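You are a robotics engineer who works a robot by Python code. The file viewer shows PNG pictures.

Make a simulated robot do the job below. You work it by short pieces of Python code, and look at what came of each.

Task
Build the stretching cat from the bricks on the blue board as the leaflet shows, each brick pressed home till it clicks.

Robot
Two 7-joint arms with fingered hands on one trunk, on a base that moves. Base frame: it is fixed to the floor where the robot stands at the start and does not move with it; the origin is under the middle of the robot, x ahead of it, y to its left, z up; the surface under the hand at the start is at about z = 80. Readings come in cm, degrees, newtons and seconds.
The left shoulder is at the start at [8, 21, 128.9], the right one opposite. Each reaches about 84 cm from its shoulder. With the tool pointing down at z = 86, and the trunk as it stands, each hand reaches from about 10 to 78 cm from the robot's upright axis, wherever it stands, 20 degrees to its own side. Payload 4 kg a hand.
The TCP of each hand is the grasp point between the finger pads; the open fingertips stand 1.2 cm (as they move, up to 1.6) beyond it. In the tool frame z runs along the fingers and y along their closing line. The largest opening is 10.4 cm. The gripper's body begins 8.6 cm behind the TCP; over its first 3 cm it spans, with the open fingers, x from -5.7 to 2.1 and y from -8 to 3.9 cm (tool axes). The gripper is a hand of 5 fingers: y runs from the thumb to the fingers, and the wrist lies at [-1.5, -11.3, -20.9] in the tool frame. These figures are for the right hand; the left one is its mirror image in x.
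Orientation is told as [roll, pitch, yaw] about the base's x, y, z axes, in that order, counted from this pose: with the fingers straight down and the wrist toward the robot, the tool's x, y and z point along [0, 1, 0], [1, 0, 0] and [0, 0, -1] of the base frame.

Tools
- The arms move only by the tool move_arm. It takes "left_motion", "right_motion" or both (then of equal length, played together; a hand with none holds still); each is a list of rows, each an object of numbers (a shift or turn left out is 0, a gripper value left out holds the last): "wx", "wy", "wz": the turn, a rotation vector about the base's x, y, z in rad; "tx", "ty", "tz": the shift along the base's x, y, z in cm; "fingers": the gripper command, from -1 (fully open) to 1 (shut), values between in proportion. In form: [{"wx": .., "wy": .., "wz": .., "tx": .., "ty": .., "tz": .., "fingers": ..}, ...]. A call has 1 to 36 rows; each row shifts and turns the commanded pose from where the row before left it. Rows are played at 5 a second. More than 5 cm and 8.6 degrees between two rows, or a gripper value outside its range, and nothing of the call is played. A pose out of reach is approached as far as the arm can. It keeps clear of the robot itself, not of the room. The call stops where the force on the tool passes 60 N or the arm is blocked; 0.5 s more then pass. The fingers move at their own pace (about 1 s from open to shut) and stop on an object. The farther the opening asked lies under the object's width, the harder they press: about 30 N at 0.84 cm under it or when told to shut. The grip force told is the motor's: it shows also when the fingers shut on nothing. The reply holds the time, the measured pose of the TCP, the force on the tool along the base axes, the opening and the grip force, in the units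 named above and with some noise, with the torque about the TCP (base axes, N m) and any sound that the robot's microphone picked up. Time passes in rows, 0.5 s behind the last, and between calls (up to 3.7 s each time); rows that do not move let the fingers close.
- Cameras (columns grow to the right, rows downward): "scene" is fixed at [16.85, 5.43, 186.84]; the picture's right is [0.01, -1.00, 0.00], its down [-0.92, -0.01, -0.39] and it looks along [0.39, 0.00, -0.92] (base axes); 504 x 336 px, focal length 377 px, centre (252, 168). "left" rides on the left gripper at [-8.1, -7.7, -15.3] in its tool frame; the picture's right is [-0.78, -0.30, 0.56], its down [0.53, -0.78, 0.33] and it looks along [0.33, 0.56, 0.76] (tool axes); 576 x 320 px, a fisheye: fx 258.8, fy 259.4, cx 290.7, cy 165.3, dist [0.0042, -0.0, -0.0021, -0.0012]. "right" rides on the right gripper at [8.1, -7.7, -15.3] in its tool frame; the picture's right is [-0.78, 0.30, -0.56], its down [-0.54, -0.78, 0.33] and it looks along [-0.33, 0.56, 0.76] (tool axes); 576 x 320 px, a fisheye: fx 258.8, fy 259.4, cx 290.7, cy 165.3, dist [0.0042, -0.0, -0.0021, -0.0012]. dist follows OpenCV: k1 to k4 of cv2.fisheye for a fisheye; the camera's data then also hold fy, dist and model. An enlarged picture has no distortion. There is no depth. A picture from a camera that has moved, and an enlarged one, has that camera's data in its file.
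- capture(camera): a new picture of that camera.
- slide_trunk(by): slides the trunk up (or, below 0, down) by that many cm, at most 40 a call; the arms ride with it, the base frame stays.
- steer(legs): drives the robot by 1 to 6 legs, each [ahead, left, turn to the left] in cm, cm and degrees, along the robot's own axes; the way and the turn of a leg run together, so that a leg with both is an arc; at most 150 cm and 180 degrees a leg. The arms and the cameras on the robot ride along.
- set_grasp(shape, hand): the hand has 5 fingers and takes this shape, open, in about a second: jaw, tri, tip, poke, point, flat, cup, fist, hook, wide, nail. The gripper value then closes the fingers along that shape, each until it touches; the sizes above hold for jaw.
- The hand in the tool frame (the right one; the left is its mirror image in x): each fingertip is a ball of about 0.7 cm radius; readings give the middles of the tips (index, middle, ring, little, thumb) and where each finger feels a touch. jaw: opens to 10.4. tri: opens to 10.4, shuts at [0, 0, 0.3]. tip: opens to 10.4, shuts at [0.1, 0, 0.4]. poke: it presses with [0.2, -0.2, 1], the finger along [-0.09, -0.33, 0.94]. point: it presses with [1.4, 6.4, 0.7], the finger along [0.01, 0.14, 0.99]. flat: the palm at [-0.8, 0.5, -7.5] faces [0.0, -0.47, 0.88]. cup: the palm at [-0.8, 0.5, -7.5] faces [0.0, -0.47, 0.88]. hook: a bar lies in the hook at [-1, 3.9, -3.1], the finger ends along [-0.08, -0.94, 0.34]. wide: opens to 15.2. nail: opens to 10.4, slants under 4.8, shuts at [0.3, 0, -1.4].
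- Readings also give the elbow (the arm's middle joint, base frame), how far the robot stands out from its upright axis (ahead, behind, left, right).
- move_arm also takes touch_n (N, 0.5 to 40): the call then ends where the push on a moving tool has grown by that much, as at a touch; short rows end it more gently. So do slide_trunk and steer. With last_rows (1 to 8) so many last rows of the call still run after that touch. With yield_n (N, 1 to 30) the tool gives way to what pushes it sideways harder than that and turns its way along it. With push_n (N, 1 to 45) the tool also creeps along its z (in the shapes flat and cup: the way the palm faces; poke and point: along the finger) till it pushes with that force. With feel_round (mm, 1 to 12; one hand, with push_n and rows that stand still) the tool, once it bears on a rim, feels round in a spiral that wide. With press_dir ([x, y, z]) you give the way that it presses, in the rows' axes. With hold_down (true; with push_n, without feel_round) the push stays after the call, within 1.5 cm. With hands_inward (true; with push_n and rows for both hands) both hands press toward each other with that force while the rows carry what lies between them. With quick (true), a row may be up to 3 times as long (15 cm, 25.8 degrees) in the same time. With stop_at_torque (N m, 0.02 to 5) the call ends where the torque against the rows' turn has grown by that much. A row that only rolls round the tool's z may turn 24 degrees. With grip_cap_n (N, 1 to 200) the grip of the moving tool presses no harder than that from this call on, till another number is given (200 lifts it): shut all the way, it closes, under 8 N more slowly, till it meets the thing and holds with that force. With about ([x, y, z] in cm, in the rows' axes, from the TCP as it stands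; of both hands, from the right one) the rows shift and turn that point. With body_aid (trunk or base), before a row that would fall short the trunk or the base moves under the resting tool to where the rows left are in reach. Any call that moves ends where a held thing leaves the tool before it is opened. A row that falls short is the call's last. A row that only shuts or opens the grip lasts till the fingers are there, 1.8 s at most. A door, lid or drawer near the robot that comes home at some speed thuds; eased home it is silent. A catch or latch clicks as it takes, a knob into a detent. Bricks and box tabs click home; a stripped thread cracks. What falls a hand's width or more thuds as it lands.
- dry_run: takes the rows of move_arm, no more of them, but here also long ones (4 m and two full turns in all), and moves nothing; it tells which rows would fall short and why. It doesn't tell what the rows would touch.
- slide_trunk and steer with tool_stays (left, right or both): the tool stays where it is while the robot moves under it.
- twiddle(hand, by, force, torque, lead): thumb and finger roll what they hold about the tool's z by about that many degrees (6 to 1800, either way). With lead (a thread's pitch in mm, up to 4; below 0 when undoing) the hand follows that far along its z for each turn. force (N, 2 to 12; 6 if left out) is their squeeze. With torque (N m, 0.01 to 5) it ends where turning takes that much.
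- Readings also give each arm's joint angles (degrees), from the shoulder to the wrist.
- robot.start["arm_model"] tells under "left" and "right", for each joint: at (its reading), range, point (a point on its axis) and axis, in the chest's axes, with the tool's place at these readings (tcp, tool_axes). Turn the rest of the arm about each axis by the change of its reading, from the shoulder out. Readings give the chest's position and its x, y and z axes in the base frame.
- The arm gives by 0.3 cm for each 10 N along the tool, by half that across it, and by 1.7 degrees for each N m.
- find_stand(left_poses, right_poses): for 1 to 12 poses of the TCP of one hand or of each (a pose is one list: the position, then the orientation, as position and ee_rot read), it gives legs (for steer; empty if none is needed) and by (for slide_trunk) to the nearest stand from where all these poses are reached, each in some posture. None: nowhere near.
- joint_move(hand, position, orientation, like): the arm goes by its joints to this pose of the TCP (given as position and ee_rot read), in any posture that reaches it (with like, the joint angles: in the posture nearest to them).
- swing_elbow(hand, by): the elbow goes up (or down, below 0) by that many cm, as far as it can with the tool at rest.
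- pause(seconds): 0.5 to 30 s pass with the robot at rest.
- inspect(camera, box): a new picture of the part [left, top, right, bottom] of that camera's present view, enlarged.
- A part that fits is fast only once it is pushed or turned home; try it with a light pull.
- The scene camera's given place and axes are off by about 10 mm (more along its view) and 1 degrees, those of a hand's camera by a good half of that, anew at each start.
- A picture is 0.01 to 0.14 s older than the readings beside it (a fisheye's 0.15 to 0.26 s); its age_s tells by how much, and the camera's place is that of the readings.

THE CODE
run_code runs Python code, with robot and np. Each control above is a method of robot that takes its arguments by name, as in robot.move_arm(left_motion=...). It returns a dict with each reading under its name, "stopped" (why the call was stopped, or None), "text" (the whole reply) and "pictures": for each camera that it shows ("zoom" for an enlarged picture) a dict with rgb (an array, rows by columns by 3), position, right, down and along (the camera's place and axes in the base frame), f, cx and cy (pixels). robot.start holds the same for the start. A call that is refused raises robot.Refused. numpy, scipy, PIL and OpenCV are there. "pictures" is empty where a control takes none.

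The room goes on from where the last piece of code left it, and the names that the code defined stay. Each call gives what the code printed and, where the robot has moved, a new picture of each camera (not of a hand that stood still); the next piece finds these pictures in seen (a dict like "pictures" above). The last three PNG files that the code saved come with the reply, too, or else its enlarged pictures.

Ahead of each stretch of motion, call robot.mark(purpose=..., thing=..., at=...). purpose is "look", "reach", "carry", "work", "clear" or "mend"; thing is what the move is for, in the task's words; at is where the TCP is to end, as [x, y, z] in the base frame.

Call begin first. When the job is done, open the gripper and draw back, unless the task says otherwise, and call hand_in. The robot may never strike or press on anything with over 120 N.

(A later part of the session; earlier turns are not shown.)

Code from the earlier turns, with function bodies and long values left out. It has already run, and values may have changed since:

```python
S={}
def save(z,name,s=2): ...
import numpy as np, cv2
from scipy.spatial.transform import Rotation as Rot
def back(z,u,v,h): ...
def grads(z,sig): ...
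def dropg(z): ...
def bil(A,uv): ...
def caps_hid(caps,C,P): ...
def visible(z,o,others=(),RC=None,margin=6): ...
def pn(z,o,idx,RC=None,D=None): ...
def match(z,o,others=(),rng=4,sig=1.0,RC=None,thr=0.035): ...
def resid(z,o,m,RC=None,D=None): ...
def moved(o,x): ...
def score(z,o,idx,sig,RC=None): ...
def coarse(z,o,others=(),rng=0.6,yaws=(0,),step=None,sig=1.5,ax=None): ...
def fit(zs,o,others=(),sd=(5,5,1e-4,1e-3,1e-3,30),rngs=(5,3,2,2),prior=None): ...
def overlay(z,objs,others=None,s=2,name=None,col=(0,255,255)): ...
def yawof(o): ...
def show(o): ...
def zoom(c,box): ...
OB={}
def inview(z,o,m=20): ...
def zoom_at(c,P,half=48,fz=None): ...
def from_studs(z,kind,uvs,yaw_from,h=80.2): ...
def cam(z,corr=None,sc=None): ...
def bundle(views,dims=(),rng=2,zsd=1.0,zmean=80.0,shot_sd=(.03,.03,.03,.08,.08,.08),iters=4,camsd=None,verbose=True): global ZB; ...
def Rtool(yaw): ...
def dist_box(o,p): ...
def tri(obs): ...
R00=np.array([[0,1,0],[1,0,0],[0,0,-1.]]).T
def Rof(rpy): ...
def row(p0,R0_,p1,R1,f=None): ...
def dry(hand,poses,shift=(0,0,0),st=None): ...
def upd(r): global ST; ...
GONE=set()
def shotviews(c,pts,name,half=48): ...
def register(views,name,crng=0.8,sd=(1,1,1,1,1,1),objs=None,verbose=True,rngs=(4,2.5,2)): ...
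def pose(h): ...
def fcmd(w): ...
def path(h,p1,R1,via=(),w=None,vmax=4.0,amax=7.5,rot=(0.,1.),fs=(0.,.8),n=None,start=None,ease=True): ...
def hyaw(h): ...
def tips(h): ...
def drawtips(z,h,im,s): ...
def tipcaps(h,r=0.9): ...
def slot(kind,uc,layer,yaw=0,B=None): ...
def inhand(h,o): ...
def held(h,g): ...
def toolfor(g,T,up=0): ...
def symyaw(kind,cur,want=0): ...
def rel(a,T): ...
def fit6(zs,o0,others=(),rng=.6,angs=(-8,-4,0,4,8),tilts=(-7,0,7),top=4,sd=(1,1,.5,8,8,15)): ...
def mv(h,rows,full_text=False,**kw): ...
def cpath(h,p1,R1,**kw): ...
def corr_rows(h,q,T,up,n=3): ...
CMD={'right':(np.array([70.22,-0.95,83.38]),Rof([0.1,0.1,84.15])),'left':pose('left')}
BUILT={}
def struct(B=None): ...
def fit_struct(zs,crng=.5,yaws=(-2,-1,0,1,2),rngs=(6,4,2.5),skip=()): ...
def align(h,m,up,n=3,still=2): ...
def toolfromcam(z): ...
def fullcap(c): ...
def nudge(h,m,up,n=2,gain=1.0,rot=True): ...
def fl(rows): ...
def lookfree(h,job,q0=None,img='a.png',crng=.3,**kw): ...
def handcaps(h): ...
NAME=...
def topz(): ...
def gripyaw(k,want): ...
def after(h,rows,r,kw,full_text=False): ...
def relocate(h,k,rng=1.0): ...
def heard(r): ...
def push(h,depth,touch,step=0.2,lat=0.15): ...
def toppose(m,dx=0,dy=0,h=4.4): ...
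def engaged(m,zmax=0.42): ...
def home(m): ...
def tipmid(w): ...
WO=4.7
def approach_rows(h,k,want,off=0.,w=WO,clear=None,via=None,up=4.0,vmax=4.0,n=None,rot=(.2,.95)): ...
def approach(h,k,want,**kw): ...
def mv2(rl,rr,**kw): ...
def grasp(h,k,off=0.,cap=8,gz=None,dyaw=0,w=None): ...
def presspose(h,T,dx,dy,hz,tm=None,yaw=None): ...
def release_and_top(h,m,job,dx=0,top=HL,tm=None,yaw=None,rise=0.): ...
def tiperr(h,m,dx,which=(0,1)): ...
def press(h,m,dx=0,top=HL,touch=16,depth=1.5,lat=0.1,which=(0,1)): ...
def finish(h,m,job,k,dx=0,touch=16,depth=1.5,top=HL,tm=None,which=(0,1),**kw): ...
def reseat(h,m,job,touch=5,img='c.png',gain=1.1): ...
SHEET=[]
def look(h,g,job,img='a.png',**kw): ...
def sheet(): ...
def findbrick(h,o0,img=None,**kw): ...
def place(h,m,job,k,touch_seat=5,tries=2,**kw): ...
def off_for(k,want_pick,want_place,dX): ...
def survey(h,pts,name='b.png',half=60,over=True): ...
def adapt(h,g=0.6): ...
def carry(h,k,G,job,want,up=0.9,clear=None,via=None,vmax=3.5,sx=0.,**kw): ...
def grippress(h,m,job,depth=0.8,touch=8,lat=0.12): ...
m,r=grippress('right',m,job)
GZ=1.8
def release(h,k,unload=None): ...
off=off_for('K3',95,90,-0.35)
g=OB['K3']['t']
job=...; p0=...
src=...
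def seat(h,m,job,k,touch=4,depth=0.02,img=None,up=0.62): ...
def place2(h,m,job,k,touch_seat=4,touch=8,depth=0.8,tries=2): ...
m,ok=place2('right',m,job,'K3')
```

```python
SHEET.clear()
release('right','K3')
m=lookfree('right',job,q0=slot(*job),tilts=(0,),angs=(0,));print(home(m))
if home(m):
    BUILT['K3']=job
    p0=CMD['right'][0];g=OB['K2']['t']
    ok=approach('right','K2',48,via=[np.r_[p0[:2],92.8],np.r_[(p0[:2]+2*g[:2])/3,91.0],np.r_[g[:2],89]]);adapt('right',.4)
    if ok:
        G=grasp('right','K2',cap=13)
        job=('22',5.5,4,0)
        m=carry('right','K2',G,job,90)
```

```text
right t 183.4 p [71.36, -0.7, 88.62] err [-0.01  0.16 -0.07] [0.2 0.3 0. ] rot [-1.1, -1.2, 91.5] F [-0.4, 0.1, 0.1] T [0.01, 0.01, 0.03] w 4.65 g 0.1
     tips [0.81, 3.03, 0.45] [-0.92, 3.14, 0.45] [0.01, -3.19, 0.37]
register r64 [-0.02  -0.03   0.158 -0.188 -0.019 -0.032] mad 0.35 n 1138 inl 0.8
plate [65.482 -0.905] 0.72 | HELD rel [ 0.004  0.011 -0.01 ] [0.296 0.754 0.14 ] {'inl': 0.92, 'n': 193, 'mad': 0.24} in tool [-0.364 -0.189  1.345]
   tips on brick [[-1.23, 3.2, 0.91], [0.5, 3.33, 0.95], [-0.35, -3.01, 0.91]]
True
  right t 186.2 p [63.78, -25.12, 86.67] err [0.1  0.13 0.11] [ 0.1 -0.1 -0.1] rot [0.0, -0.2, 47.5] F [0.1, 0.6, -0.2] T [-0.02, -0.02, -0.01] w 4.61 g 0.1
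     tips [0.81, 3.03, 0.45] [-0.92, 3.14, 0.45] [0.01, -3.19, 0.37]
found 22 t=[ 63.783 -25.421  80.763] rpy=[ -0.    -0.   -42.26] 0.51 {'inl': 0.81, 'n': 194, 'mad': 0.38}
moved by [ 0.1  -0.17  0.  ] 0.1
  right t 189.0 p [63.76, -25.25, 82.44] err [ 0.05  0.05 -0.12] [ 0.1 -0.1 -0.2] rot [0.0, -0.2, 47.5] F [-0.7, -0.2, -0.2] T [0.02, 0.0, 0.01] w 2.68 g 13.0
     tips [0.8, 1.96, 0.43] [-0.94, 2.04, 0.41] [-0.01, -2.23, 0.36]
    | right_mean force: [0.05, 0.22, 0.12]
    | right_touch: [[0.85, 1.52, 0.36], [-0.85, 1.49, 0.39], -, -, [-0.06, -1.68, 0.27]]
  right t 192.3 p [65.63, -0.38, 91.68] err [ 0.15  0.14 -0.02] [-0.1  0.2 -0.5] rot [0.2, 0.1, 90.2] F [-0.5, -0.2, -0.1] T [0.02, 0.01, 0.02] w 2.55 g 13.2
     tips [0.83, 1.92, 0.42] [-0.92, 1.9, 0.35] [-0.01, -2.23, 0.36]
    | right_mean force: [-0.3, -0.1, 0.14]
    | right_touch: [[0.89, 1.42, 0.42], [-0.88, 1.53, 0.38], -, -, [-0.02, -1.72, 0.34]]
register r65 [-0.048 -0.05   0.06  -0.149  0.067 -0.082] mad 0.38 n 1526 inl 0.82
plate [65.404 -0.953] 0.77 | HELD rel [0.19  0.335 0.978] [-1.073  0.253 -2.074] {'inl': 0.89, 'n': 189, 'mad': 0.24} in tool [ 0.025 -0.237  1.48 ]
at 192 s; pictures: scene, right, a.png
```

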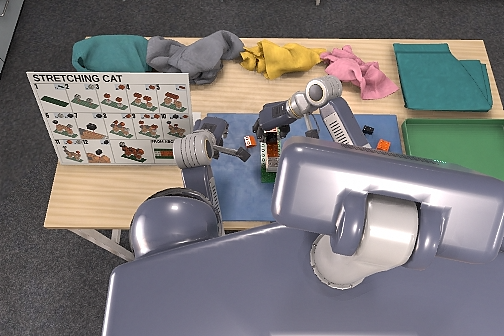

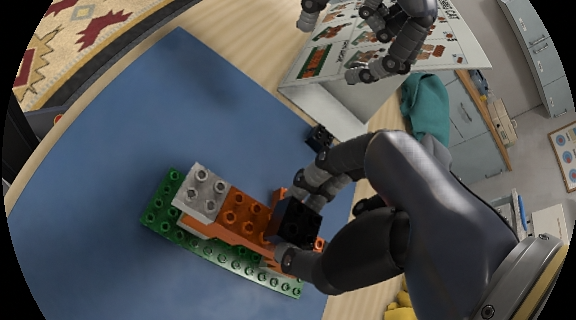

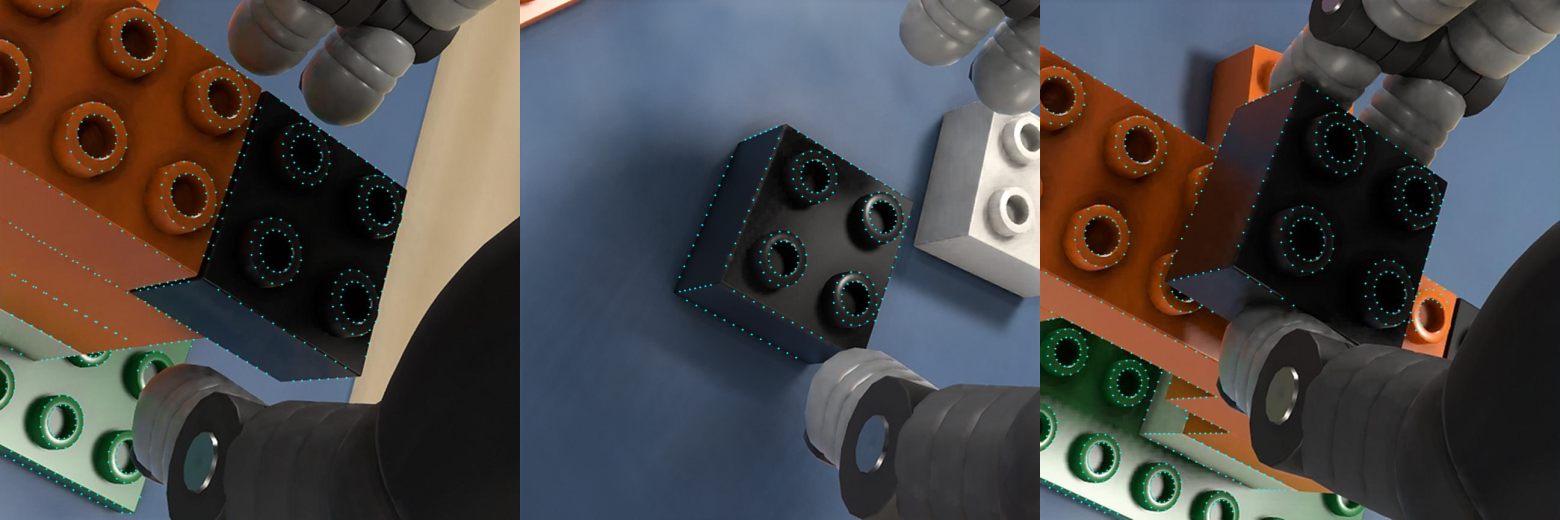

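```python
m,ok=place2('right',m,job,'K2',touch_seat=5,touch=14,depth=1.2)
```

```text
right t 194.5 p [65.31, -0.85, 91.11] err [0.03 0.04 0.05] [-0.2  0.2 -0.2] rot [-0.1, -0.9, 92.6] F [-0.7, -1.3, 1.5] T [0.02, -0.01, 0.03] w 2.54 g 12.7
     tips [0.83, 1.92, 0.42] [-0.92, 1.9, 0.35] [-0.01, -2.23, 0.36]
    | right_touch: [[0.89, 1.51, 0.41], [-0.9, 1.41, 0.38], -, -, [0.0, -1.69, 0.33]]
    | stopped in row 8 (right hand): the force on the tool changed by as much as was asked; the commanded pose now lies on the row's line, as far along as the tool got
register r66 [-0.057 -0.026  0.095 -0.125  0.097 -0.021] mad 0.38 n 1491 inl 0.83
plate [65.485 -1.002] 0.65 | HELD rel [-0.088 -0.09   0.418] [ 0.015 -0.365  0.034] {'inl': 0.9, 'n': 190, 'mad': 0.26} in tool [ 0.028 -0.25   1.453]
  right t 196.6 p [65.36, -0.77, 91.07] err [-0.02  0.02  0.05] [-0.2 -0.2 -0.2] rot [-0.1, -0.9, 92.6] F [-0.5, -1.3, 1.8] T [-0.02, 0.03, -0.03] w 2.54 g 13.1
     tips [0.83, 1.92, 0.42] [-0.92, 1.9, 0.35] [-0.01, -2.23, 0.36]
    | right_touch: [[0.92, 1.58, 0.41], [-0.92, 1.39, 0.4], -, -, [0.04, -1.73, 0.29]]
    | stopped in row 8 (right hand): the force on the tool changed by as much as was asked; the commanded pose now lies on the row's line, as far along as the tool got
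register r67 [-0.035 -0.032  0.102 -0.14   0.03  -0.047] mad 0.38 n 1462 inl 0.83
plate [65.4   -0.928] 0.74 | HELD rel [ 0.009 -0.002  0.307] [-0.082  0.653  0.023] {'inl': 0.91, 'n': 192, 'mad': 0.25} in tool [ 0.066 -0.267  1.448]
  right t 198.6 p [65.36, -0.72, 90.45] err [0.   0.21 0.63] [ 0.1 -0.3 -0.1] rot [-0.9, -1.2, 92.6] F [-2.4, -0.8, 15.2] T [-0.02, 0.03, 0.02] w 2.6 g 13.3
     tips [0.83, 1.92, 0.42] [-0.89, 1.93, 0.29] [0.14, -2.27, 0.35]
    | right_touch: [[0.9, 1.53, 0.48], [-0.98, 1.51, 0.32], -, -, [-0.03, -1.7, 0.27]]
    | heard: click
register r68 [-0.01  -0.102 -0.056 -0.181  0.026 -0.167] mad 0.35 n 1444 inl 0.84
plate [65.295 -1.027] 0.76 | HELD rel [ 0.007 -0.005  0.007] [-0.099 -0.183  0.013] {'inl': 0.91, 'n': 191, 'mad': 0.24} in tool [ 0.073 -0.267  1.326]
HOME ['heard: click']
at 199 s; pictures: scene, right, a.png
```

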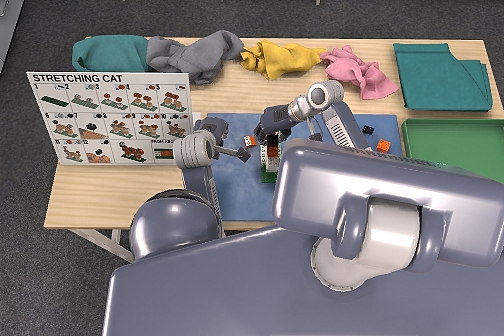

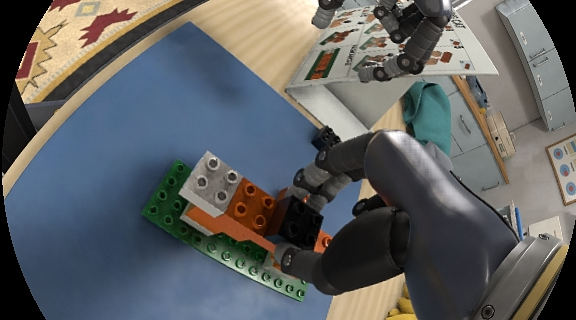

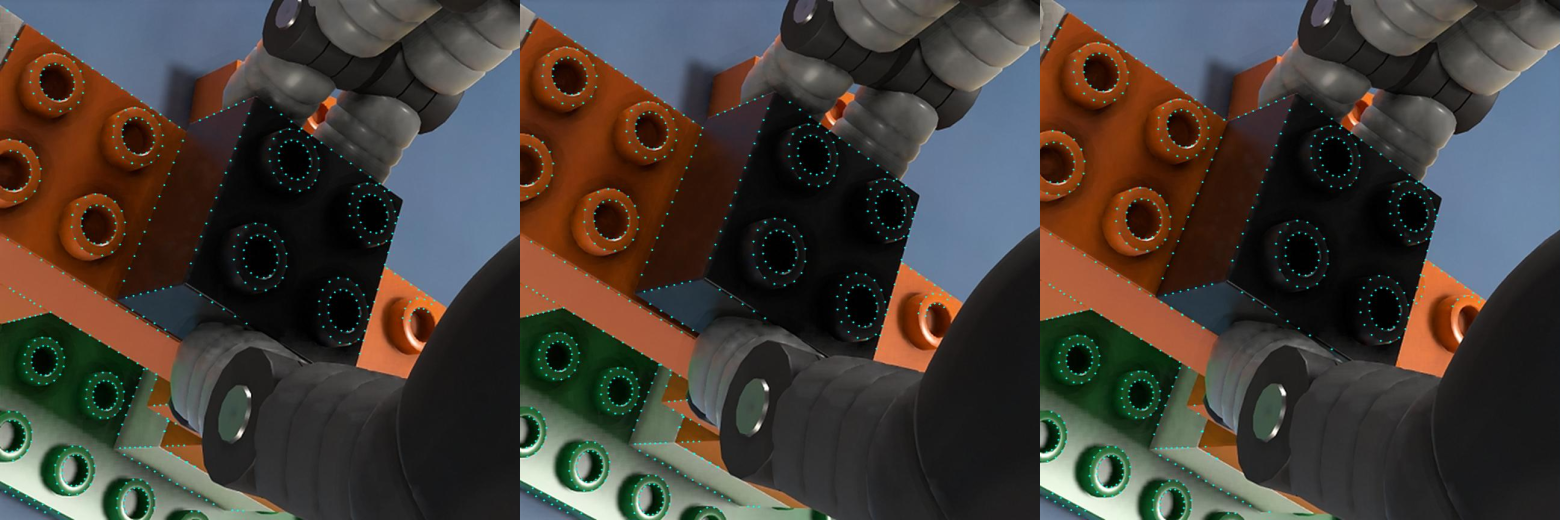

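```python
SHEET.clear()
release('right','K2')
p0=CMD['right'][0];g=OB['S2']['t']
ok=approach('right','S2',6,off=-0.2,via=[np.r_[p0[:2],94.8],np.r_[(p0[:2]+2*g[:2])/3,92.5],np.r_[g[:2],89.5]],vmax=4.5);adapt('right',.4)
fullcap('right');zt=zoom_at('right',OB['S2']['t']+[0,-2,2],95);save(zt,'b.png',1.5)
z0=S['e']
print('rim (scene)',[back(z0,1283/3,150/3,h).round(1) for h in (83,84)],[back(z0,1400/3,900/3,h).round(1) for h in (83,84)],'foot',back(z0,1280/3,820/3,80).round(1))
```

```text
right t 200.2 p [65.43, -0.91, 90.13] err [ 0.07  0.02 -0.12] [-0.2 -0.  -0. ] rot [-0.6, -0.9, 92.7] F [0.1, 0.7, 0.2] T [-0.01, -0.02, 0.03] w 4.63 g 0.2
     tips [0.83, 3.01, 0.37] [-0.92, 3.11, 0.39] [-0.06, -3.04, 0.23]
  right t 204.8 p [62.42, -39.76, 86.49] err [ 0.28 -0.09 -0.07] [-0.1  0.3 -0.1] rot [-0.1, 0.3, 6.0] F [0.0, 0.8, 0.1] T [0.0, 0.02, 0.0] w 4.65 g 0.1
     tips [0.83, 3.01, 0.37] [-0.92, 3.11, 0.39] [-0.06, -3.2, 0.32]
found sl t=[ 62.307 -39.791  80.763] rpy=[  0.    -0.   -83.92] 0.69 {'inl': 0.91, 'n': 167, 'mad': 0.29}
moved by [0.15 0.07 0.  ] -0.0
rim (scene) [array([ 74.1, -43.7,  83. ]), array([ 73.5, -43.3,  84. ])] [array([ 59.8, -43.4,  83. ]), array([ 59.4, -43. ,  84. ])] foot [ 62.6 -43.   80. ]
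at 205 s; pictures: scene, right, a.png, b.png
```

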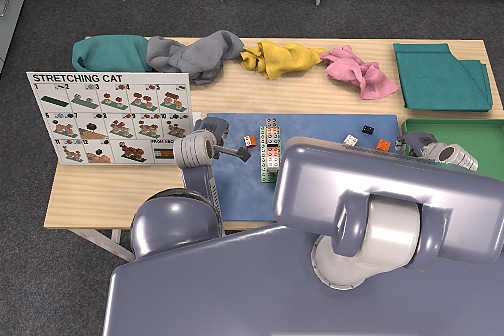

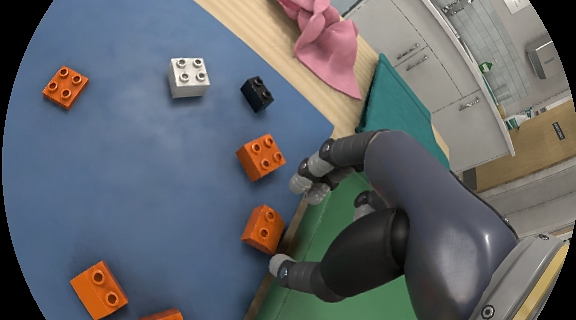

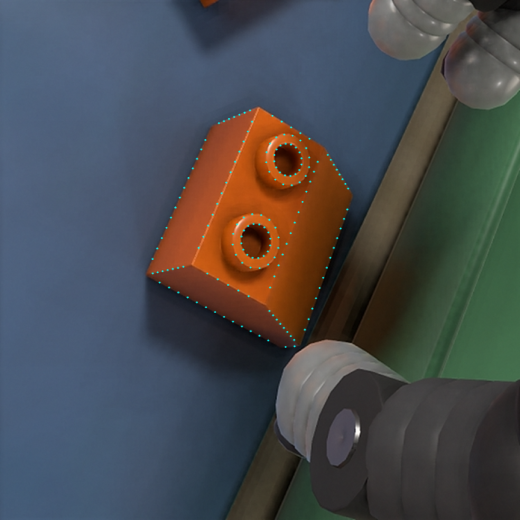

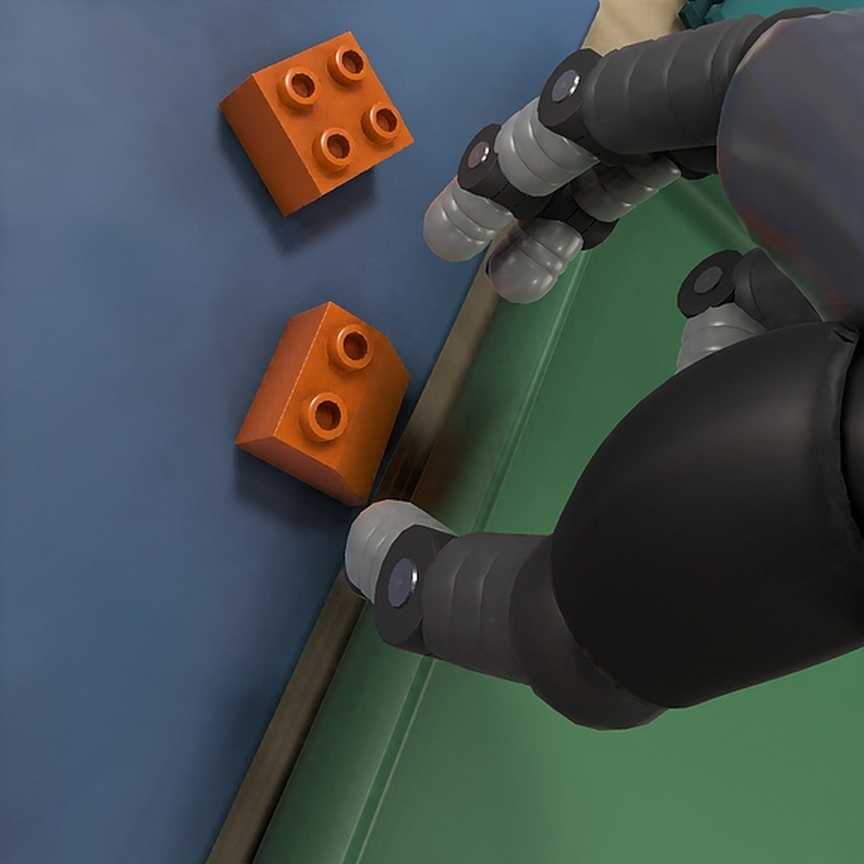

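```python
print([back(zt,u/1.5,v/1.5,h).round(1) for h in (83,84) for u,v in ((545,350),(430,660))])
def grasp(h,k,off=0.,cap=13,gz=None,dyaw=0,touch=None):
    o=OB[k];y=gripyaw(k,hyaw(h));g=o['t']+o['R'][:,0]*off+[0,0,gz or GZ]
    robot.mark(purpose='reach',thing=NAME[k[0]],at=g.tolist())
    rows=cpath(h,g,Rtool(y+dyaw),via=[g+[0,0,2.5]],n=5,rot=(0,.5))+[{}]
    if touch:
        r=mv(h,rows,touch_n=touch)
        if r['stopped']:return None
        rows=[]
    r=mv(h,rows+[{'fingers':1.0}],grip_cap_n=cap)
    GONE.add(k)
    return dict(kind=o['kind'],t=(o['t']-g)@Rtool(y+dyaw)+[0,-.2,-.13],R=Rtool(y+dyaw).T@o['R'])
SHEET.clear()
G=grasp('right','S2',off=-0.2,gz=1.6,touch=3)
if G:
    job=('sl',3.5,4,0)
    p0=CMD['right'][0];T=slot(*job)
    m=carry('right','S2',G,job,90,sx=0.55,via=[p0+[0,0,6],np.array([66,-14,94]),np.r_[T['t'][:2]+[0.5,0.2],94.2]],vmax=4.5)
```

```text
[array([ 66. , -43.5,  83. ]), array([ 58.6, -43.5,  83. ]), array([ 65.4, -42.8,  84. ]), array([ 58.4, -42.9,  84. ])]
  right t 206.9 p [62.1, -39.66, 82.25] err [-0.08 -0.02 -0.11] [-0.1 -0.1  0. ] rot [-0.1, -0.1, 6.1] F [0.1, 0.1, -0.4] T [0.0, 0.04, 0.01] w 4.65 g 0.1
     tips [0.83, 3.01, 0.37] [-0.92, 3.11, 0.39] [-0.06, -3.2, 0.32]
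  right t 208.6 p [62.1, -39.67, 82.27] err [-0.08 -0.03 -0.09] [-0.2 -0.1  0. ] rot [-0.2, -0.1, 6.1] F [0.4, -0.4, -0.2] T [0.0, 0.0, -0.03] w 2.65 g 12.9
     tips [0.94, 1.9, 0.44] [-0.9, 2.02, 0.36] [0.02, -2.21, 0.41]
    | right_mean force: [0.07, -0.13, 0.07]
    | right_touch: [[0.93, 1.55, 0.46], [-0.97, 1.54, 0.34], -, -, [-0.04, -1.7, 0.28]]
  right t 214.2 p [68.86, -0.63, 91.39] err [ 0.02  0.15 -0.06] [ 0.  -0.1  0.1] rot [-0.1, 0.0, 90.9] F [0.3, 0.6, 0.0] T [0.01, -0.01, 0.0] w 2.58 g 12.8
     tips [0.94, 1.9, 0.44] [-0.9, 2.02, 0.36] [0.02, -2.21, 0.41]
    | right_mean force: [-0.06, 0.16, 0.08]
    | right_touch: [[0.8, 1.43, 0.38], [-0.89, 1.51, 0.4], -, -, [-0.01, -1.71, 0.39]]
register r69 [-0.038 -0.027  0.097 -0.121  0.03  -0.044] mad 0.37 n 1507 inl 0.85
plate [65.401 -0.838] 0.67 | HELD rel [ 0.556 -0.027  0.812] [-1.118 -0.985  0.716] {'inl': 0.86, 'n': 127, 'mad': 0.25} in tool [-0.25  -0.245  1.329]
at 214 s; pictures: scene, right, a.png
```

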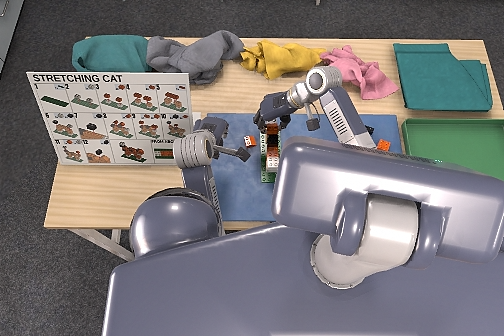

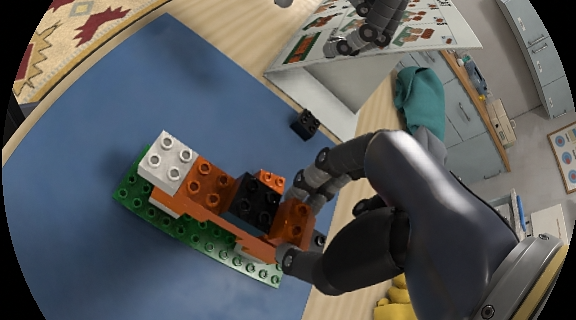

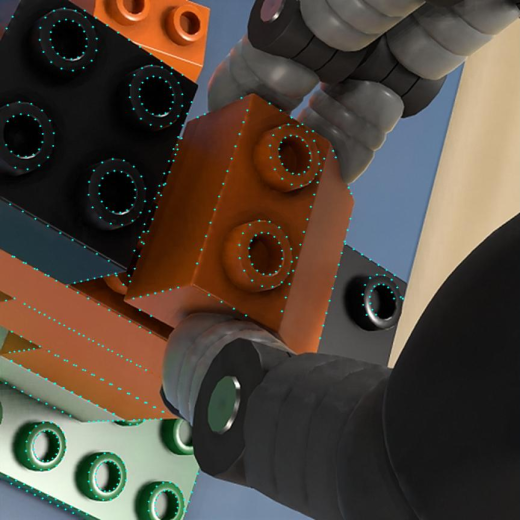

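```python
m,ok=place2('right',m,job,'S2',touch_seat=5,touch=14,depth=1.2)
```

```text
right t 216.2 p [68.29, -0.86, 90.85] err [-0.02 -0.08  0.18] [-0.   0.  -0.1] rot [1.0, -1.1, 89.9] F [-0.7, -1.2, 4.6] T [-0.02, -0.02, 0.02] w 2.61 g 13.2
     tips [0.94, 1.9, 0.44] [-0.85, 1.79, 0.45] [-0.1, -2.23, 0.31]
    | right_touch: [[0.77, 1.36, 0.32], [-0.81, 1.52, 0.43], -, -, [-0.01, -1.62, 0.28]]
register r70 [-0.01  -0.004  0.029 -0.029  0.011 -0.005] mad 0.36 n 1510 inl 0.83
plate [65.22  -1.068] 0.77 | HELD rel [ 0.005 -0.011  0.349] [-0.119 -0.42  -0.117] {'inl': 0.81, 'n': 112, 'mad': 0.24} in tool [-0.265 -0.257  1.295]
  right t 218.1 p [68.4, -0.59, 90.18] err [0.08 0.33 0.71] [ 0.5 -0.3 -0.3] rot [1.1, -1.7, 89.9] F [-1.6, 0.9, 15.2] T [0.01, -0.05, 0.04] w 2.7 g 13.3
     tips [0.94, 1.9, 0.44] [-0.83, 1.87, 0.24] [-0.02, -2.24, 0.24]
    | right_touch: [[0.95, 1.35, 0.37], [-0.9, 1.49, 0.29], -, -, [-0.02, -1.73, 0.36]]
    | heard: click
register r71 [ 0.013 -0.088 -0.132 -0.09   0.013 -0.187] mad 0.39 n 1454 inl 0.82
plate [65.312 -1.031] 0.89 | HELD rel [ 0.051  0.035 -0.04 ] [ 0.23  -0.428  0.095] {'inl': 0.82, 'n': 115, 'mad': 0.2} in tool [-0.278 -0.231  1.176]
HOME ['heard: click']
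at 218 s; pictures: scene, right, a.png
```

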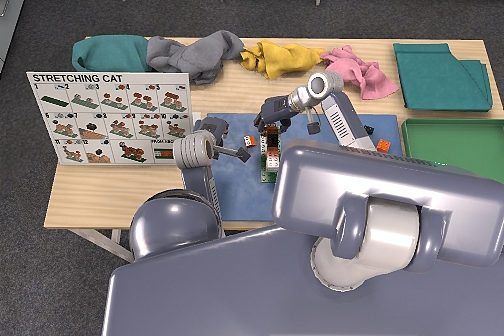

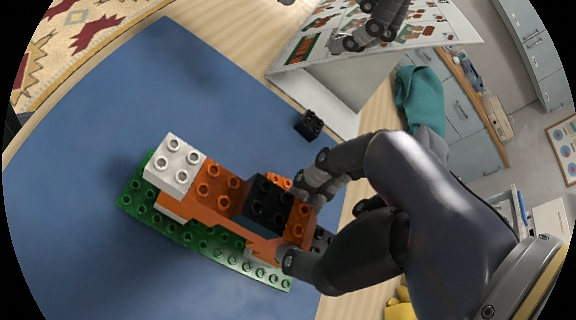

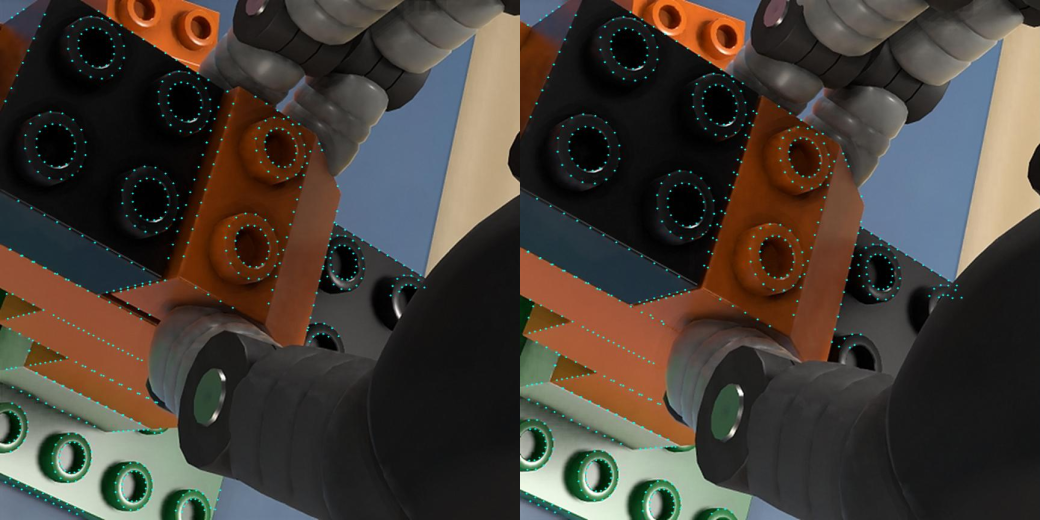

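```python
SHEET.clear()
release('right','S2')
offO3=off_for('O3',66,90,-0.4);p0=CMD['right'][0];g=OB['O3']['t']
okr=approach('right','O3',66,off=offO3,via=[np.r_[p0[:2],94.8],np.r_[(p0[:2]+2*g[:2])/3,92.5],np.r_[g[:2],89.5]],vmax=4.5);adapt('right',.4)
o=OB['S1'];g=o['t']+o['R'][:,0]*-0.25+[0,0,1.6];p1=g+[0,0.5,4.2]
robot.mark(purpose='reach',thing=NAME['S'],at=g.tolist())
r=mv('left',cpath('left',p1,Rtool(yawof(o)+90-3),via=[p1+[-0.5,1.5,4]],vmax=3)+[{}]);adapt('left',.4)
ok=relocate('left','S1')
fullcap('scene');zs=zoom_at('scene',np.array([65,3,89.]),30);save(zs,'b.png',2)
```

```text
right t 219.8 p [68.35, -0.96, 89.92] err [ 0.03 -0.04 -0.06] [ 0.1 -0.1 -0.4] rot [1.3, -1.3, 89.8] F [0.4, -0.1, -0.1] T [0.0, 0.01, 0.01] w 4.73 g 0.0
     tips [0.93, 3.0, 0.36] [-0.81, 2.98, 0.45] [0.05, -3.21, 0.39]
  right t 223.4 p [67.31, -35.88, 86.49] err [ 0.06 -0.09 -0.07] [ 0.2 -0.1  0. ] rot [0.0, -0.2, 65.5] F [0.7, -0.7, 0.4] T [-0.01, -0.01, -0.02] w 4.73 g 0.1
     tips [0.93, 3.0, 0.36] [-0.81, 2.98, 0.45] [0.05, -3.21, 0.39]
found 22 t=[ 67.725 -35.833  80.763] rpy=[  0.     0.   -24.33] 0.65 {'inl': 0.91, 'n': 206, 'mad': 0.4}
moved by [0.12 0.13 0.  ] 0.2
  left t 225.3 p [69.06, 6.19, 86.6] err [-0.05 -0.11  0.04] [-0.1 -0.1 -0. ] rot [-0.1, -0.1, 12.4] F [0.1, 0.5, -0.2] T [-0.02, 0.0, 0.01] w 4.72 g 0.0
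     tips [-0.75, 3.14, 0.44] [0.95, 3.05, 0.37] [0.01, -3.07, 0.27]
found sl t=[69.25   5.573 80.763] rpy=[ -0.    -0.   -74.71] 0.5 {'inl': 0.74, 'n': 131, 'mad': 0.36}
moved by [ 0.07  0.02 -0.  ] -0.1
at 225 s; pictures: scene, right, left, a.png, b.png
```

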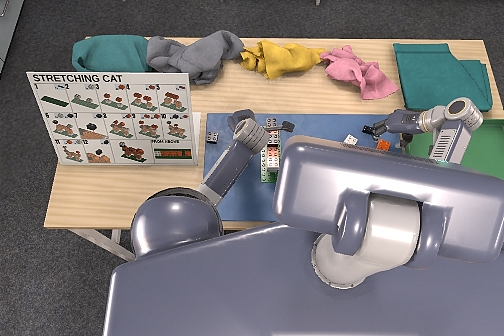

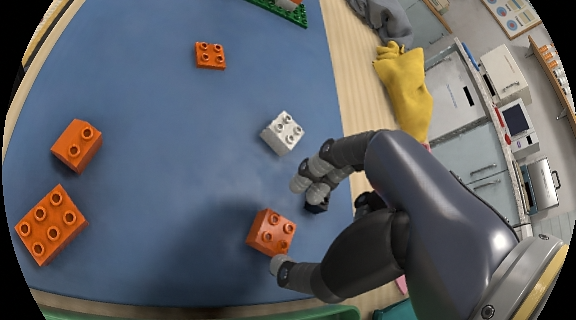

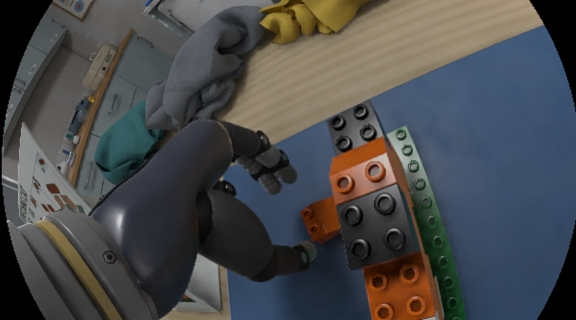

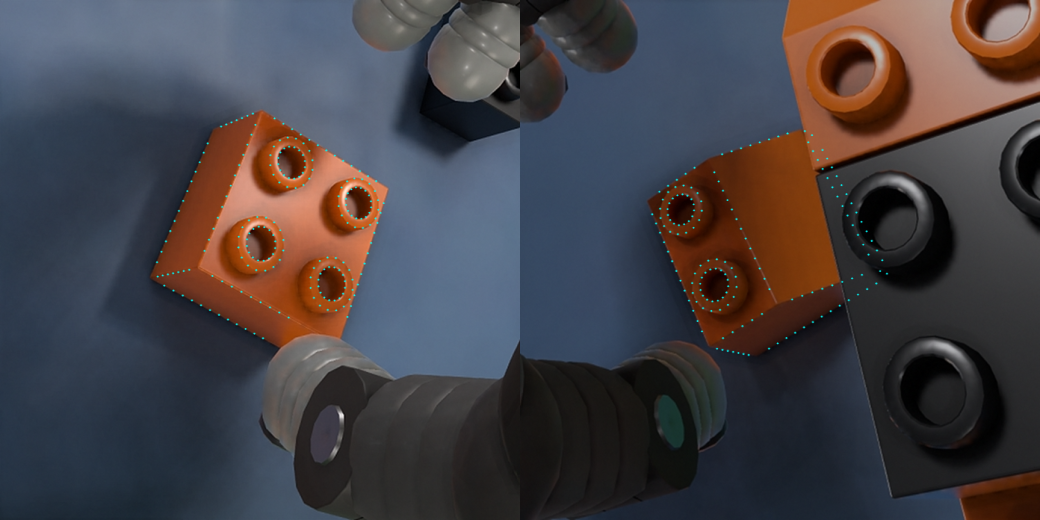

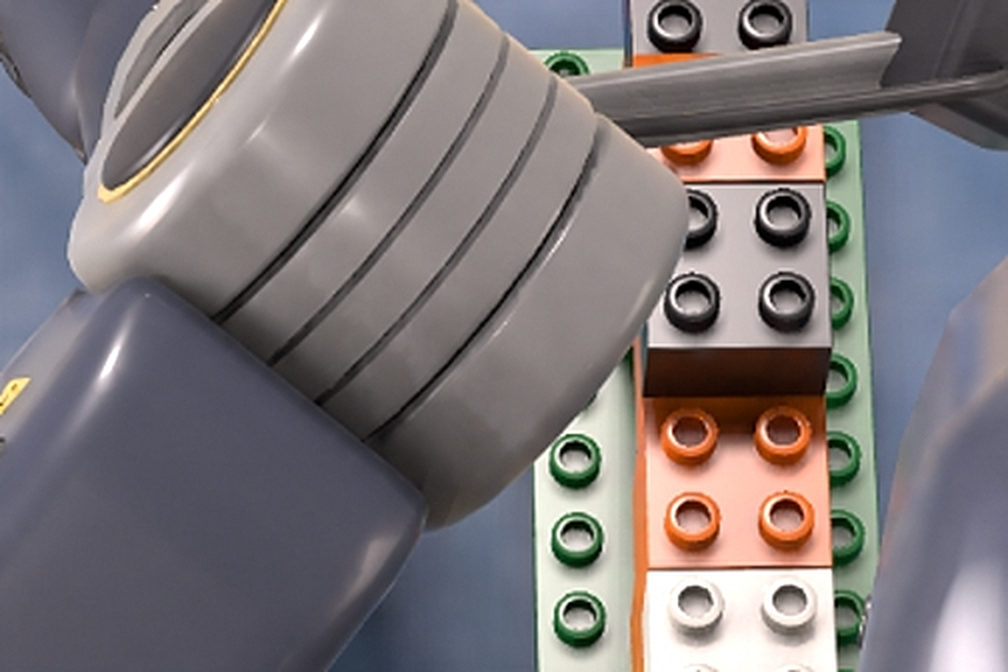

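```python
SHEET.clear()
G=grasp('left','S1',off=-0.25,gz=1.62,dyaw=-2,touch=2.5)
if G:
    job=('sl',7.5,4,180)
    p0=CMD['left'][0];T=slot(*job)
    G_=G
    T=dict(T);p1,R1=toolfor(G,T,0.9);p1=p1+OB['B']['R'][:,0]*-0.55
    print(p1,Rot.from_matrix(R1@R00.T).as_euler('xyz',degrees=True))
    robot.mark(purpose='carry',thing=NAME['S'],at=toolfor(G,T)[0].tolist())
    rows=cpath('left',p1,R1,via=[p0+[0,0.5,8],np.array([66,7.5,94.3]),np.r_[p1[:2],94.3]],rot=(.2,.85),n=26)
    print(robot.dry_run(left_motion=rows)['text'][:100])
    r=mv('left',rows+[{},{},{}])
    m=look('left',G,job,crng=.5,tilts=(-4,0,4),angs=(-6,-3,0,3,6))
```

```text
left t 227.5 p [69.16, 5.68, 82.27] err [ 0.03 -0.12 -0.11] [0.  0.  0.2] rot [0.0, 0.0, 13.5] F [0.2, -0.1, 0.6] T [0.02, 0.02, -0.03] w 4.72 g 0.1
     tips [-0.75, 3.14, 0.44] [0.95, 3.05, 0.37] [0.01, -3.07, 0.27]
  left t 229.2 p [69.18, 5.68, 82.3] err [ 0.05 -0.12 -0.08] [0.  0.  0.1] rot [0.0, 0.0, 13.4] F [-0.2, 0.1, 1.0] T [0.0, -0.01, 0.03] w 2.69 g 12.9
     tips [-0.76, 1.97, 0.42] [0.88, 1.99, 0.38] [-0.06, -2.2, 0.33]
    | left_mean force: [0.05, 0.12, -0.01]
    | left_touch: [[-0.83, 1.55, 0.41], [0.88, 1.51, 0.45], -, -, [-0.02, -1.68, 0.34]]
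[61.809 -1.286 91.473] [ -0.     -0.    -91.105]
every row is in reach
left fingertips at the last pose, as now bent (base frame): [[60.9, -3.3, 91.0
  left t 235.1 p [61.92, -1.18, 91.37] err [ 0.11  0.11 -0.1 ] [-0.4  0.1  0.2] rot [-0.1, -0.4, -90.9] F [0.0, 1.2, 0.3] T [-0.01, -0.03, 0.02] w 2.65 g 13.4
     tips [-0.92, 2.06, 0.44] [0.88, 1.99, 0.38] [-0.06, -2.2, 0.33]
    | left_mean force: [0.25, -0.09, 0.2]
    | left_touch: [[-0.96, 1.58, 0.41], [0.96, 1.47, 0.38], -, -, [-0.02, -1.69, 0.33]]
register l72 [ 0.078  0.028  0.066 -0.    -0.178 -0.108] mad 0.34 n 1273 inl 0.81
plate [65.343 -1.015] 0.84 | HELD rel [0.541 0.209 0.846] [-0.291  0.853 -0.335] {'inl': 0.84, 'n': 122, 'mad': 0.37} in tool [-0.201 -0.081  1.464]
at 235 s; pictures: scene, left, a.png
```

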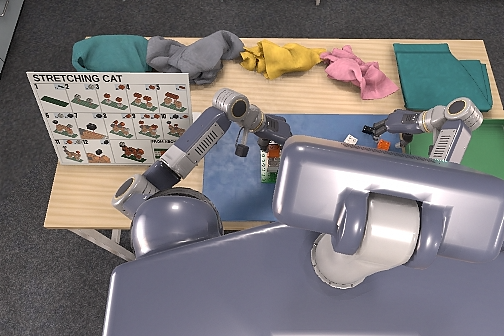

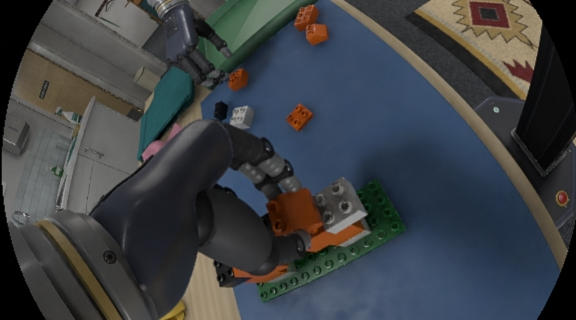

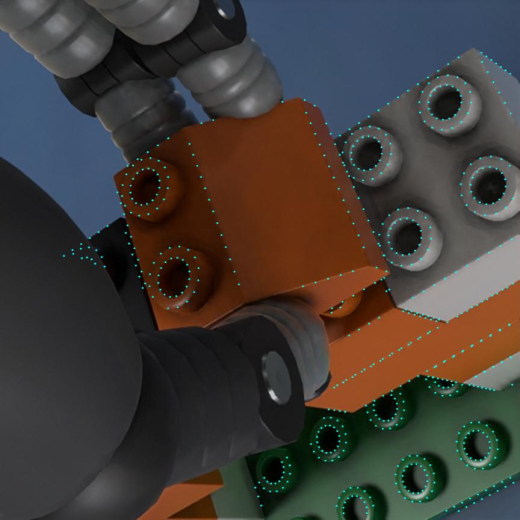

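```python
m,ok=place2('left',m,job,'S1',touch_seat=5,touch=14,depth=1.2)
```

```text
left t 237.3 p [62.31, -1.01, 90.84] err [-0.06  0.05  0.02] [ 0.1 -0.2 -0.1] rot [-0.6, -0.2, -90.9] F [-0.5, 1.3, 0.6] T [0.0, 0.05, 0.04] w 2.65 g 12.9
     tips [-0.92, 2.06, 0.44] [0.79, 1.91, 0.33] [-0.06, -2.2, 0.33]
    | left_touch: [[-0.92, 1.5, 0.38], [0.86, 1.53, 0.31], -, -, [-0.07, -1.73, 0.26]]
    | stopped in row 8 (left hand): the force on the tool changed by as much as was asked; the commanded pose now lies on the row's line, as far along as the tool got
register l73 [ 0.022  0.047 -0.119  0.167 -0.123 -0.046] mad 0.32 n 1238 inl 0.82
plate [65.313 -0.905] 0.53 | HELD rel [ 0.024 -0.03   0.365] [-0.328 -0.196  0.305] {'inl': 0.84, 'n': 126, 'mad': 0.32} in tool [-0.255 -0.114  1.413]
  left t 239.2 p [62.33, -0.99, 90.31] err [-0.06 -0.05  0.69] [-0.4 -0.2  0.4] rot [-0.4, -1.0, -90.7] F [-0.4, -0.3, 14.3] T [0.01, 0.0, 0.01] w 2.78 g 13.2
     tips [-0.92, 2.06, 0.44] [0.79, 1.91, 0.33] [-0.06, -2.2, 0.33]
    | left_touch: [[-0.89, 1.52, 0.39], [0.96, 1.43, 0.29], -, -, [-0.02, -1.7, 0.31]]
    | heard: click
register l74 [ 0.008 -0.006 -0.059  0.025 -0.046  0.034] mad 0.31 n 1217 inl 0.82
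plate [65.362 -0.877] 0.51 | HELD rel [ 0.003 -0.006  0.017] [-0.143  0.609  0.558] {'inl': 0.85, 'n': 127, 'mad': 0.39} in tool [-0.214 -0.087  1.333]
HOME ['heard: click']
at 239 s; pictures: scene, left, a.png
```

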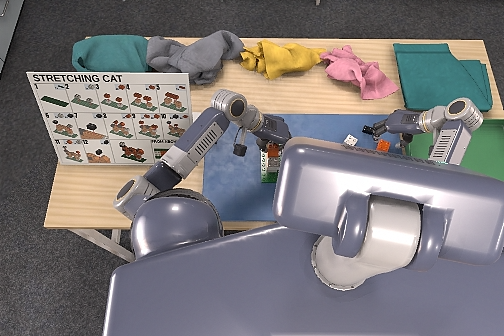

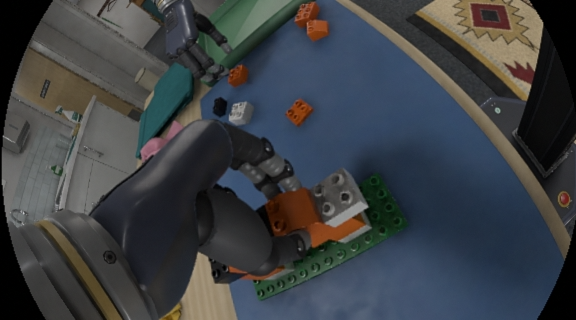

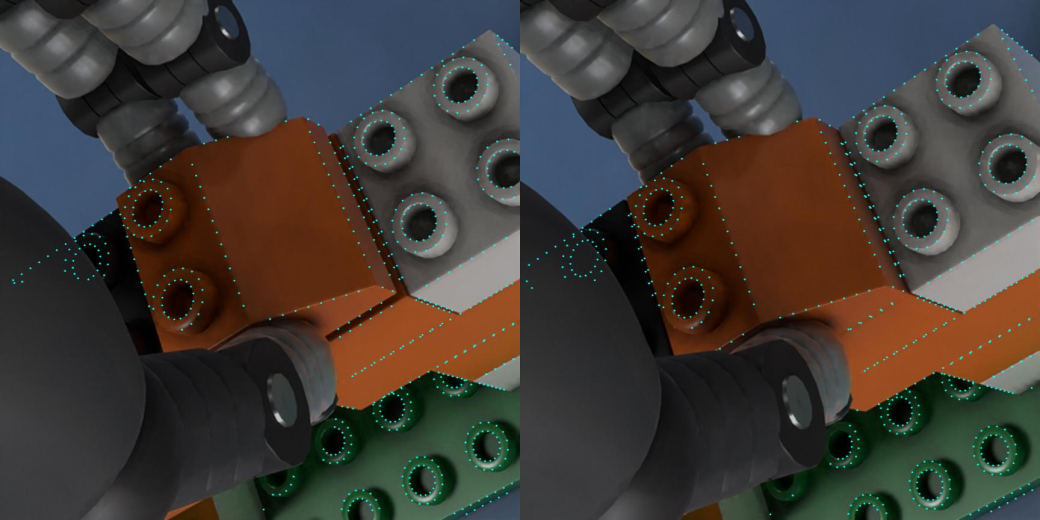

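```python
SHEET.clear()
release('left','S1')
p0=CMD['left'][0];pk=np.array([43,35,97.])
robot.mark(purpose='clear',thing=NAME['S'],at=pk.tolist())
rows=cpath('left',pk,Rtool(-60),via=[np.r_[p0[:2],95.2]],rot=(.25,1),vmax=4.5)
print(robot.dry_run(left_motion=rows)['text'][:200])
r=mv('left',rows)
ok=relocate('right','O3')
if ok:
    G=grasp('right','O3',off=offO3)
    job=('22',1.5,4,0)
    p0=CMD['right'][0];T=slot(*job)
    m=carry('right','O3',G,job,90,sx=0.3,up=1.1,via=[p0+[0,0,6],np.array([71,-14,94]),np.r_[T['t'][:2]+[0.2,0.2],94.4]],vmax=4.5)
```

```text
left t 240.7 p [62.45, -0.85, 90.36] err [0.06 0.09 0.14] [-0.1  0.2  0.3] rot [-0.8, -0.7, -90.8] F [-0.1, -0.1, 0.1] T [0.02, -0.02, -0.01] w 4.69 g 0.0
     tips [-0.95, 2.96, 0.49] [0.93, 2.98, 0.27] [0.01, -3.11, 0.31]
left hand would fall short: row 12, 13, 14 (row 12: the arm would meet the robot's body; short by 2.0 cm and 2.0 degrees; another posture of the arm reaches the last pose; with body_aid the robot look
  left t 245.1 p [45.12, 31.55, 96.72] err [ 2.12 -3.45 -0.28] [-0.  -0.1 -5.1] rot [0.1, -0.1, -65.1] F [0.5, -0.1, -0.1] T [0.01, -0.02, -0.01] w 4.7 g 0.1
     tips [-0.95, 2.96, 0.49] [0.93, 2.98, 0.27] [0.01, -3.11, 0.31]
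    | left hand out of reach, approached as far as the arm can: row 12 (row 12: the arm would meet the robot's body; short by 1.7 cm and 2.0 degrees)
found 22 t=[ 67.657 -36.021  80.763] rpy=[  0.     0.   -24.32] 0.66 {'inl': 0.87, 'n': 203, 'mad': 0.26}
moved by [ 0.01 -0.1   0.  ] 0.0
  right t 248.4 p [67.32, -35.6, 82.67] err [0.04 0.19 0.11] [ 0.2 -0.1 -0.2] rot [0.0, -0.2, 65.5] F [0.9, 0.8, 0.1] T [0.0, -0.06, -0.02] w 2.54 g 13.4
     tips [0.95, 1.78, 0.44] [-0.94, 2.03, 0.43] [-0.01, -2.3, 0.23]
    | right_mean force: [0.06, 0.13, 0.09]
    | right_touch: [[0.78, 1.41, 0.42], [-0.91, 1.49, 0.39], -, -, [0.04, -1.66, 0.28]]
  right t 251.7 p [71.53, -0.64, 91.86] err [-0.13 -0.02  0.01] [0.  0.  0.1] rot [0.0, 0.0, 90.6] F [0.8, 0.5, -0.8] T [-0.02, 0.01, 0.01] w 2.56 g 13.3
     tips [0.95, 1.78, 0.44] [-0.94, 2.03, 0.43] [-0.05, -2.26, 0.29]
    | right_mean force: [0.01, 0.18, -0.1]
    | right_touch: [[0.81, 1.4, 0.38], [-0.93, 1.55, 0.38], -, -, [0.02, -1.67, 0.32]]
register r75 [-0.041 -0.064  0.06  -0.18   0.048 -0.133] mad 0.39 n 1262 inl 0.78
plate [65.269 -1.004] 0.63 | HELD rel [0.358 0.146 0.786] [-0.319  0.338  2.198] {'inl': 0.89, 'n': 169, 'mad': 0.2} in tool [-0.575 -0.244  1.74 ]
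at 252 s; pictures: scene, right, left, a.png
```

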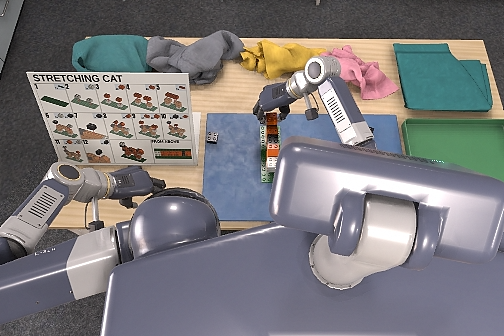

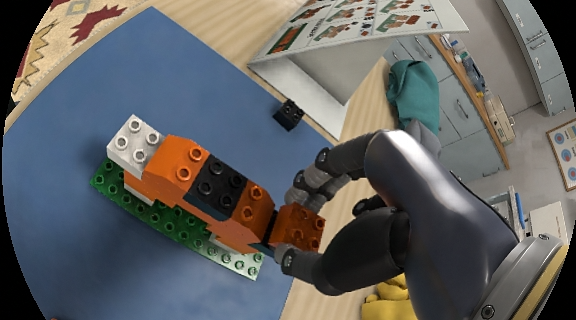

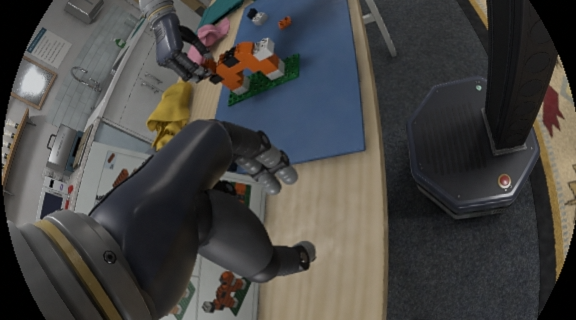

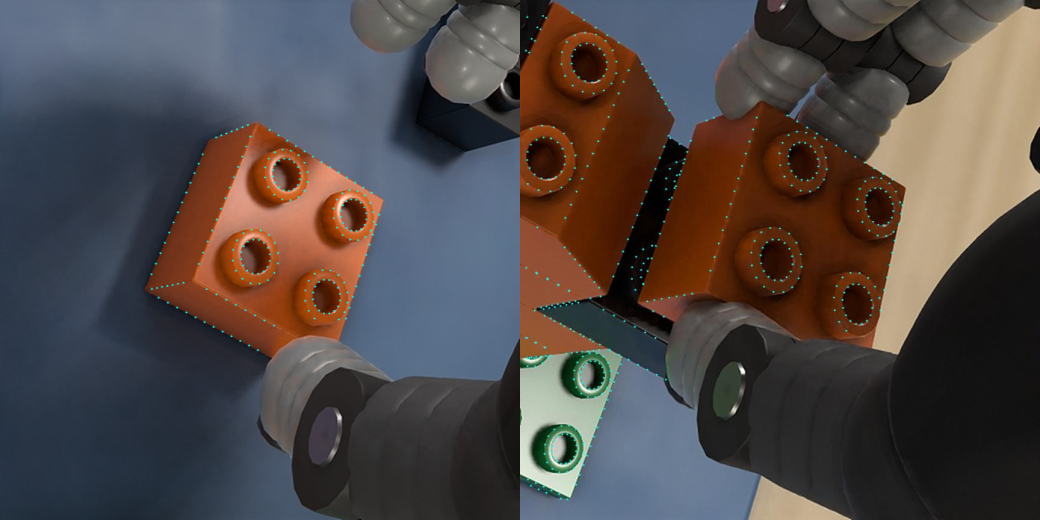

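```python
CMD['left']=pose('left')
m,ok=place2('right',m,job,'O3',touch_seat=5,touch=12,depth=1.05)
```

```text
right t 254.2 p [71.24, -0.59, 91.33] err [-0.06  0.17  0.01] [-0.   0.1  0.3] rot [-0.2, -0.3, 88.6] F [-0.5, -0.1, 0.2] T [-0.02, 0.01, 0.02] w 2.55 g 12.9
     tips [0.78, 1.81, 0.43] [-0.94, 1.9, 0.35] [-0.05, -2.26, 0.29]
    | right_touch: [[0.79, 1.38, 0.4], [-0.88, 1.52, 0.41], -, -, [-0.05, -1.71, 0.25]]
    | stopped in row 9 (right hand): the force on the tool changed by as much as was asked; the commanded pose now lies on the row's line, as far along as the tool got
register r76 [-0.007 -0.034 -0.003 -0.078  0.014 -0.068] mad 0.41 n 1296 inl 0.76
plate [65.302 -0.966] 0.73 | HELD rel [ 0.157 -0.011  0.398] [-0.046  0.844 -0.101] {'inl': 0.92, 'n': 170, 'mad': 0.21} in tool [-0.551 -0.254  1.728]
  right t 256.3 p [71.13, -0.69, 91.24] err [0.03 0.06 0.01] [-0.3  0.3  0.3] rot [-0.9, -0.1, 88.7] F [-0.8, 0.7, 0.2] T [0.01, 0.01, 0.02] w 2.61 g 12.6
     tips [0.88, 1.85, 0.44] [-0.83, 1.79, 0.27] [-0.05, -2.26, 0.29]
    | right_touch: [[0.84, 1.38, 0.39], [-0.89, 1.51, 0.3], -, -, [0.01, -1.69, 0.32]]
    | stopped in row 8 (right hand): the force on the tool changed by as much as was asked; the commanded pose now lies on the row's line, as far along as the tool got
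register r77 [ 0.001 -0.046 -0.002 -0.106 -0.019 -0.114] mad 0.39 n 1305 inl 0.79
plate [65.265 -1.119] 0.67 | HELD rel [-0.005  0.001  0.326] [-0.588 -2.384 -0.276] {'inl': 0.92, 'n': 155, 'mad': 0.18} in tool [-0.62  -0.272  1.679]
  right t 258.6 p [71.22, -0.65, 90.86] err [0.09 0.17 0.09] [ 0.1 -0.2  0.2] rot [1.0, -1.0, 88.9] F [-0.7, -0.3, 3.6] T [0.0, -0.02, -0.01] w 2.64 g 12.9
     tips [0.88, 1.85, 0.44] [-0.83, 1.79, 0.27] [0.0, -2.22, 0.33]
    | right_touch: [[0.94, 1.39, 0.33], [-0.91, 1.44, 0.36], -, -, [-0.04, -1.72, 0.3]]
    | stopped in row 8 (right hand): the force on the tool changed by as much as was asked; the commanded pose now lies on the row's line, as far along as the tool got
register r78 [-0.155  0.015  0.173 -0.142  0.341  0.119] mad 0.43 n 1321 inl 0.78
plate [65.409 -0.963] 0.34 | HELD rel [0.032 0.006 0.066] [-0.157 -2.784 -0.268] {'inl': 0.89, 'n': 148, 'mad': 0.24} in tool [-0.636 -0.274  1.606]
CHECK []
at 259 s; pictures: scene, right, a.png
```

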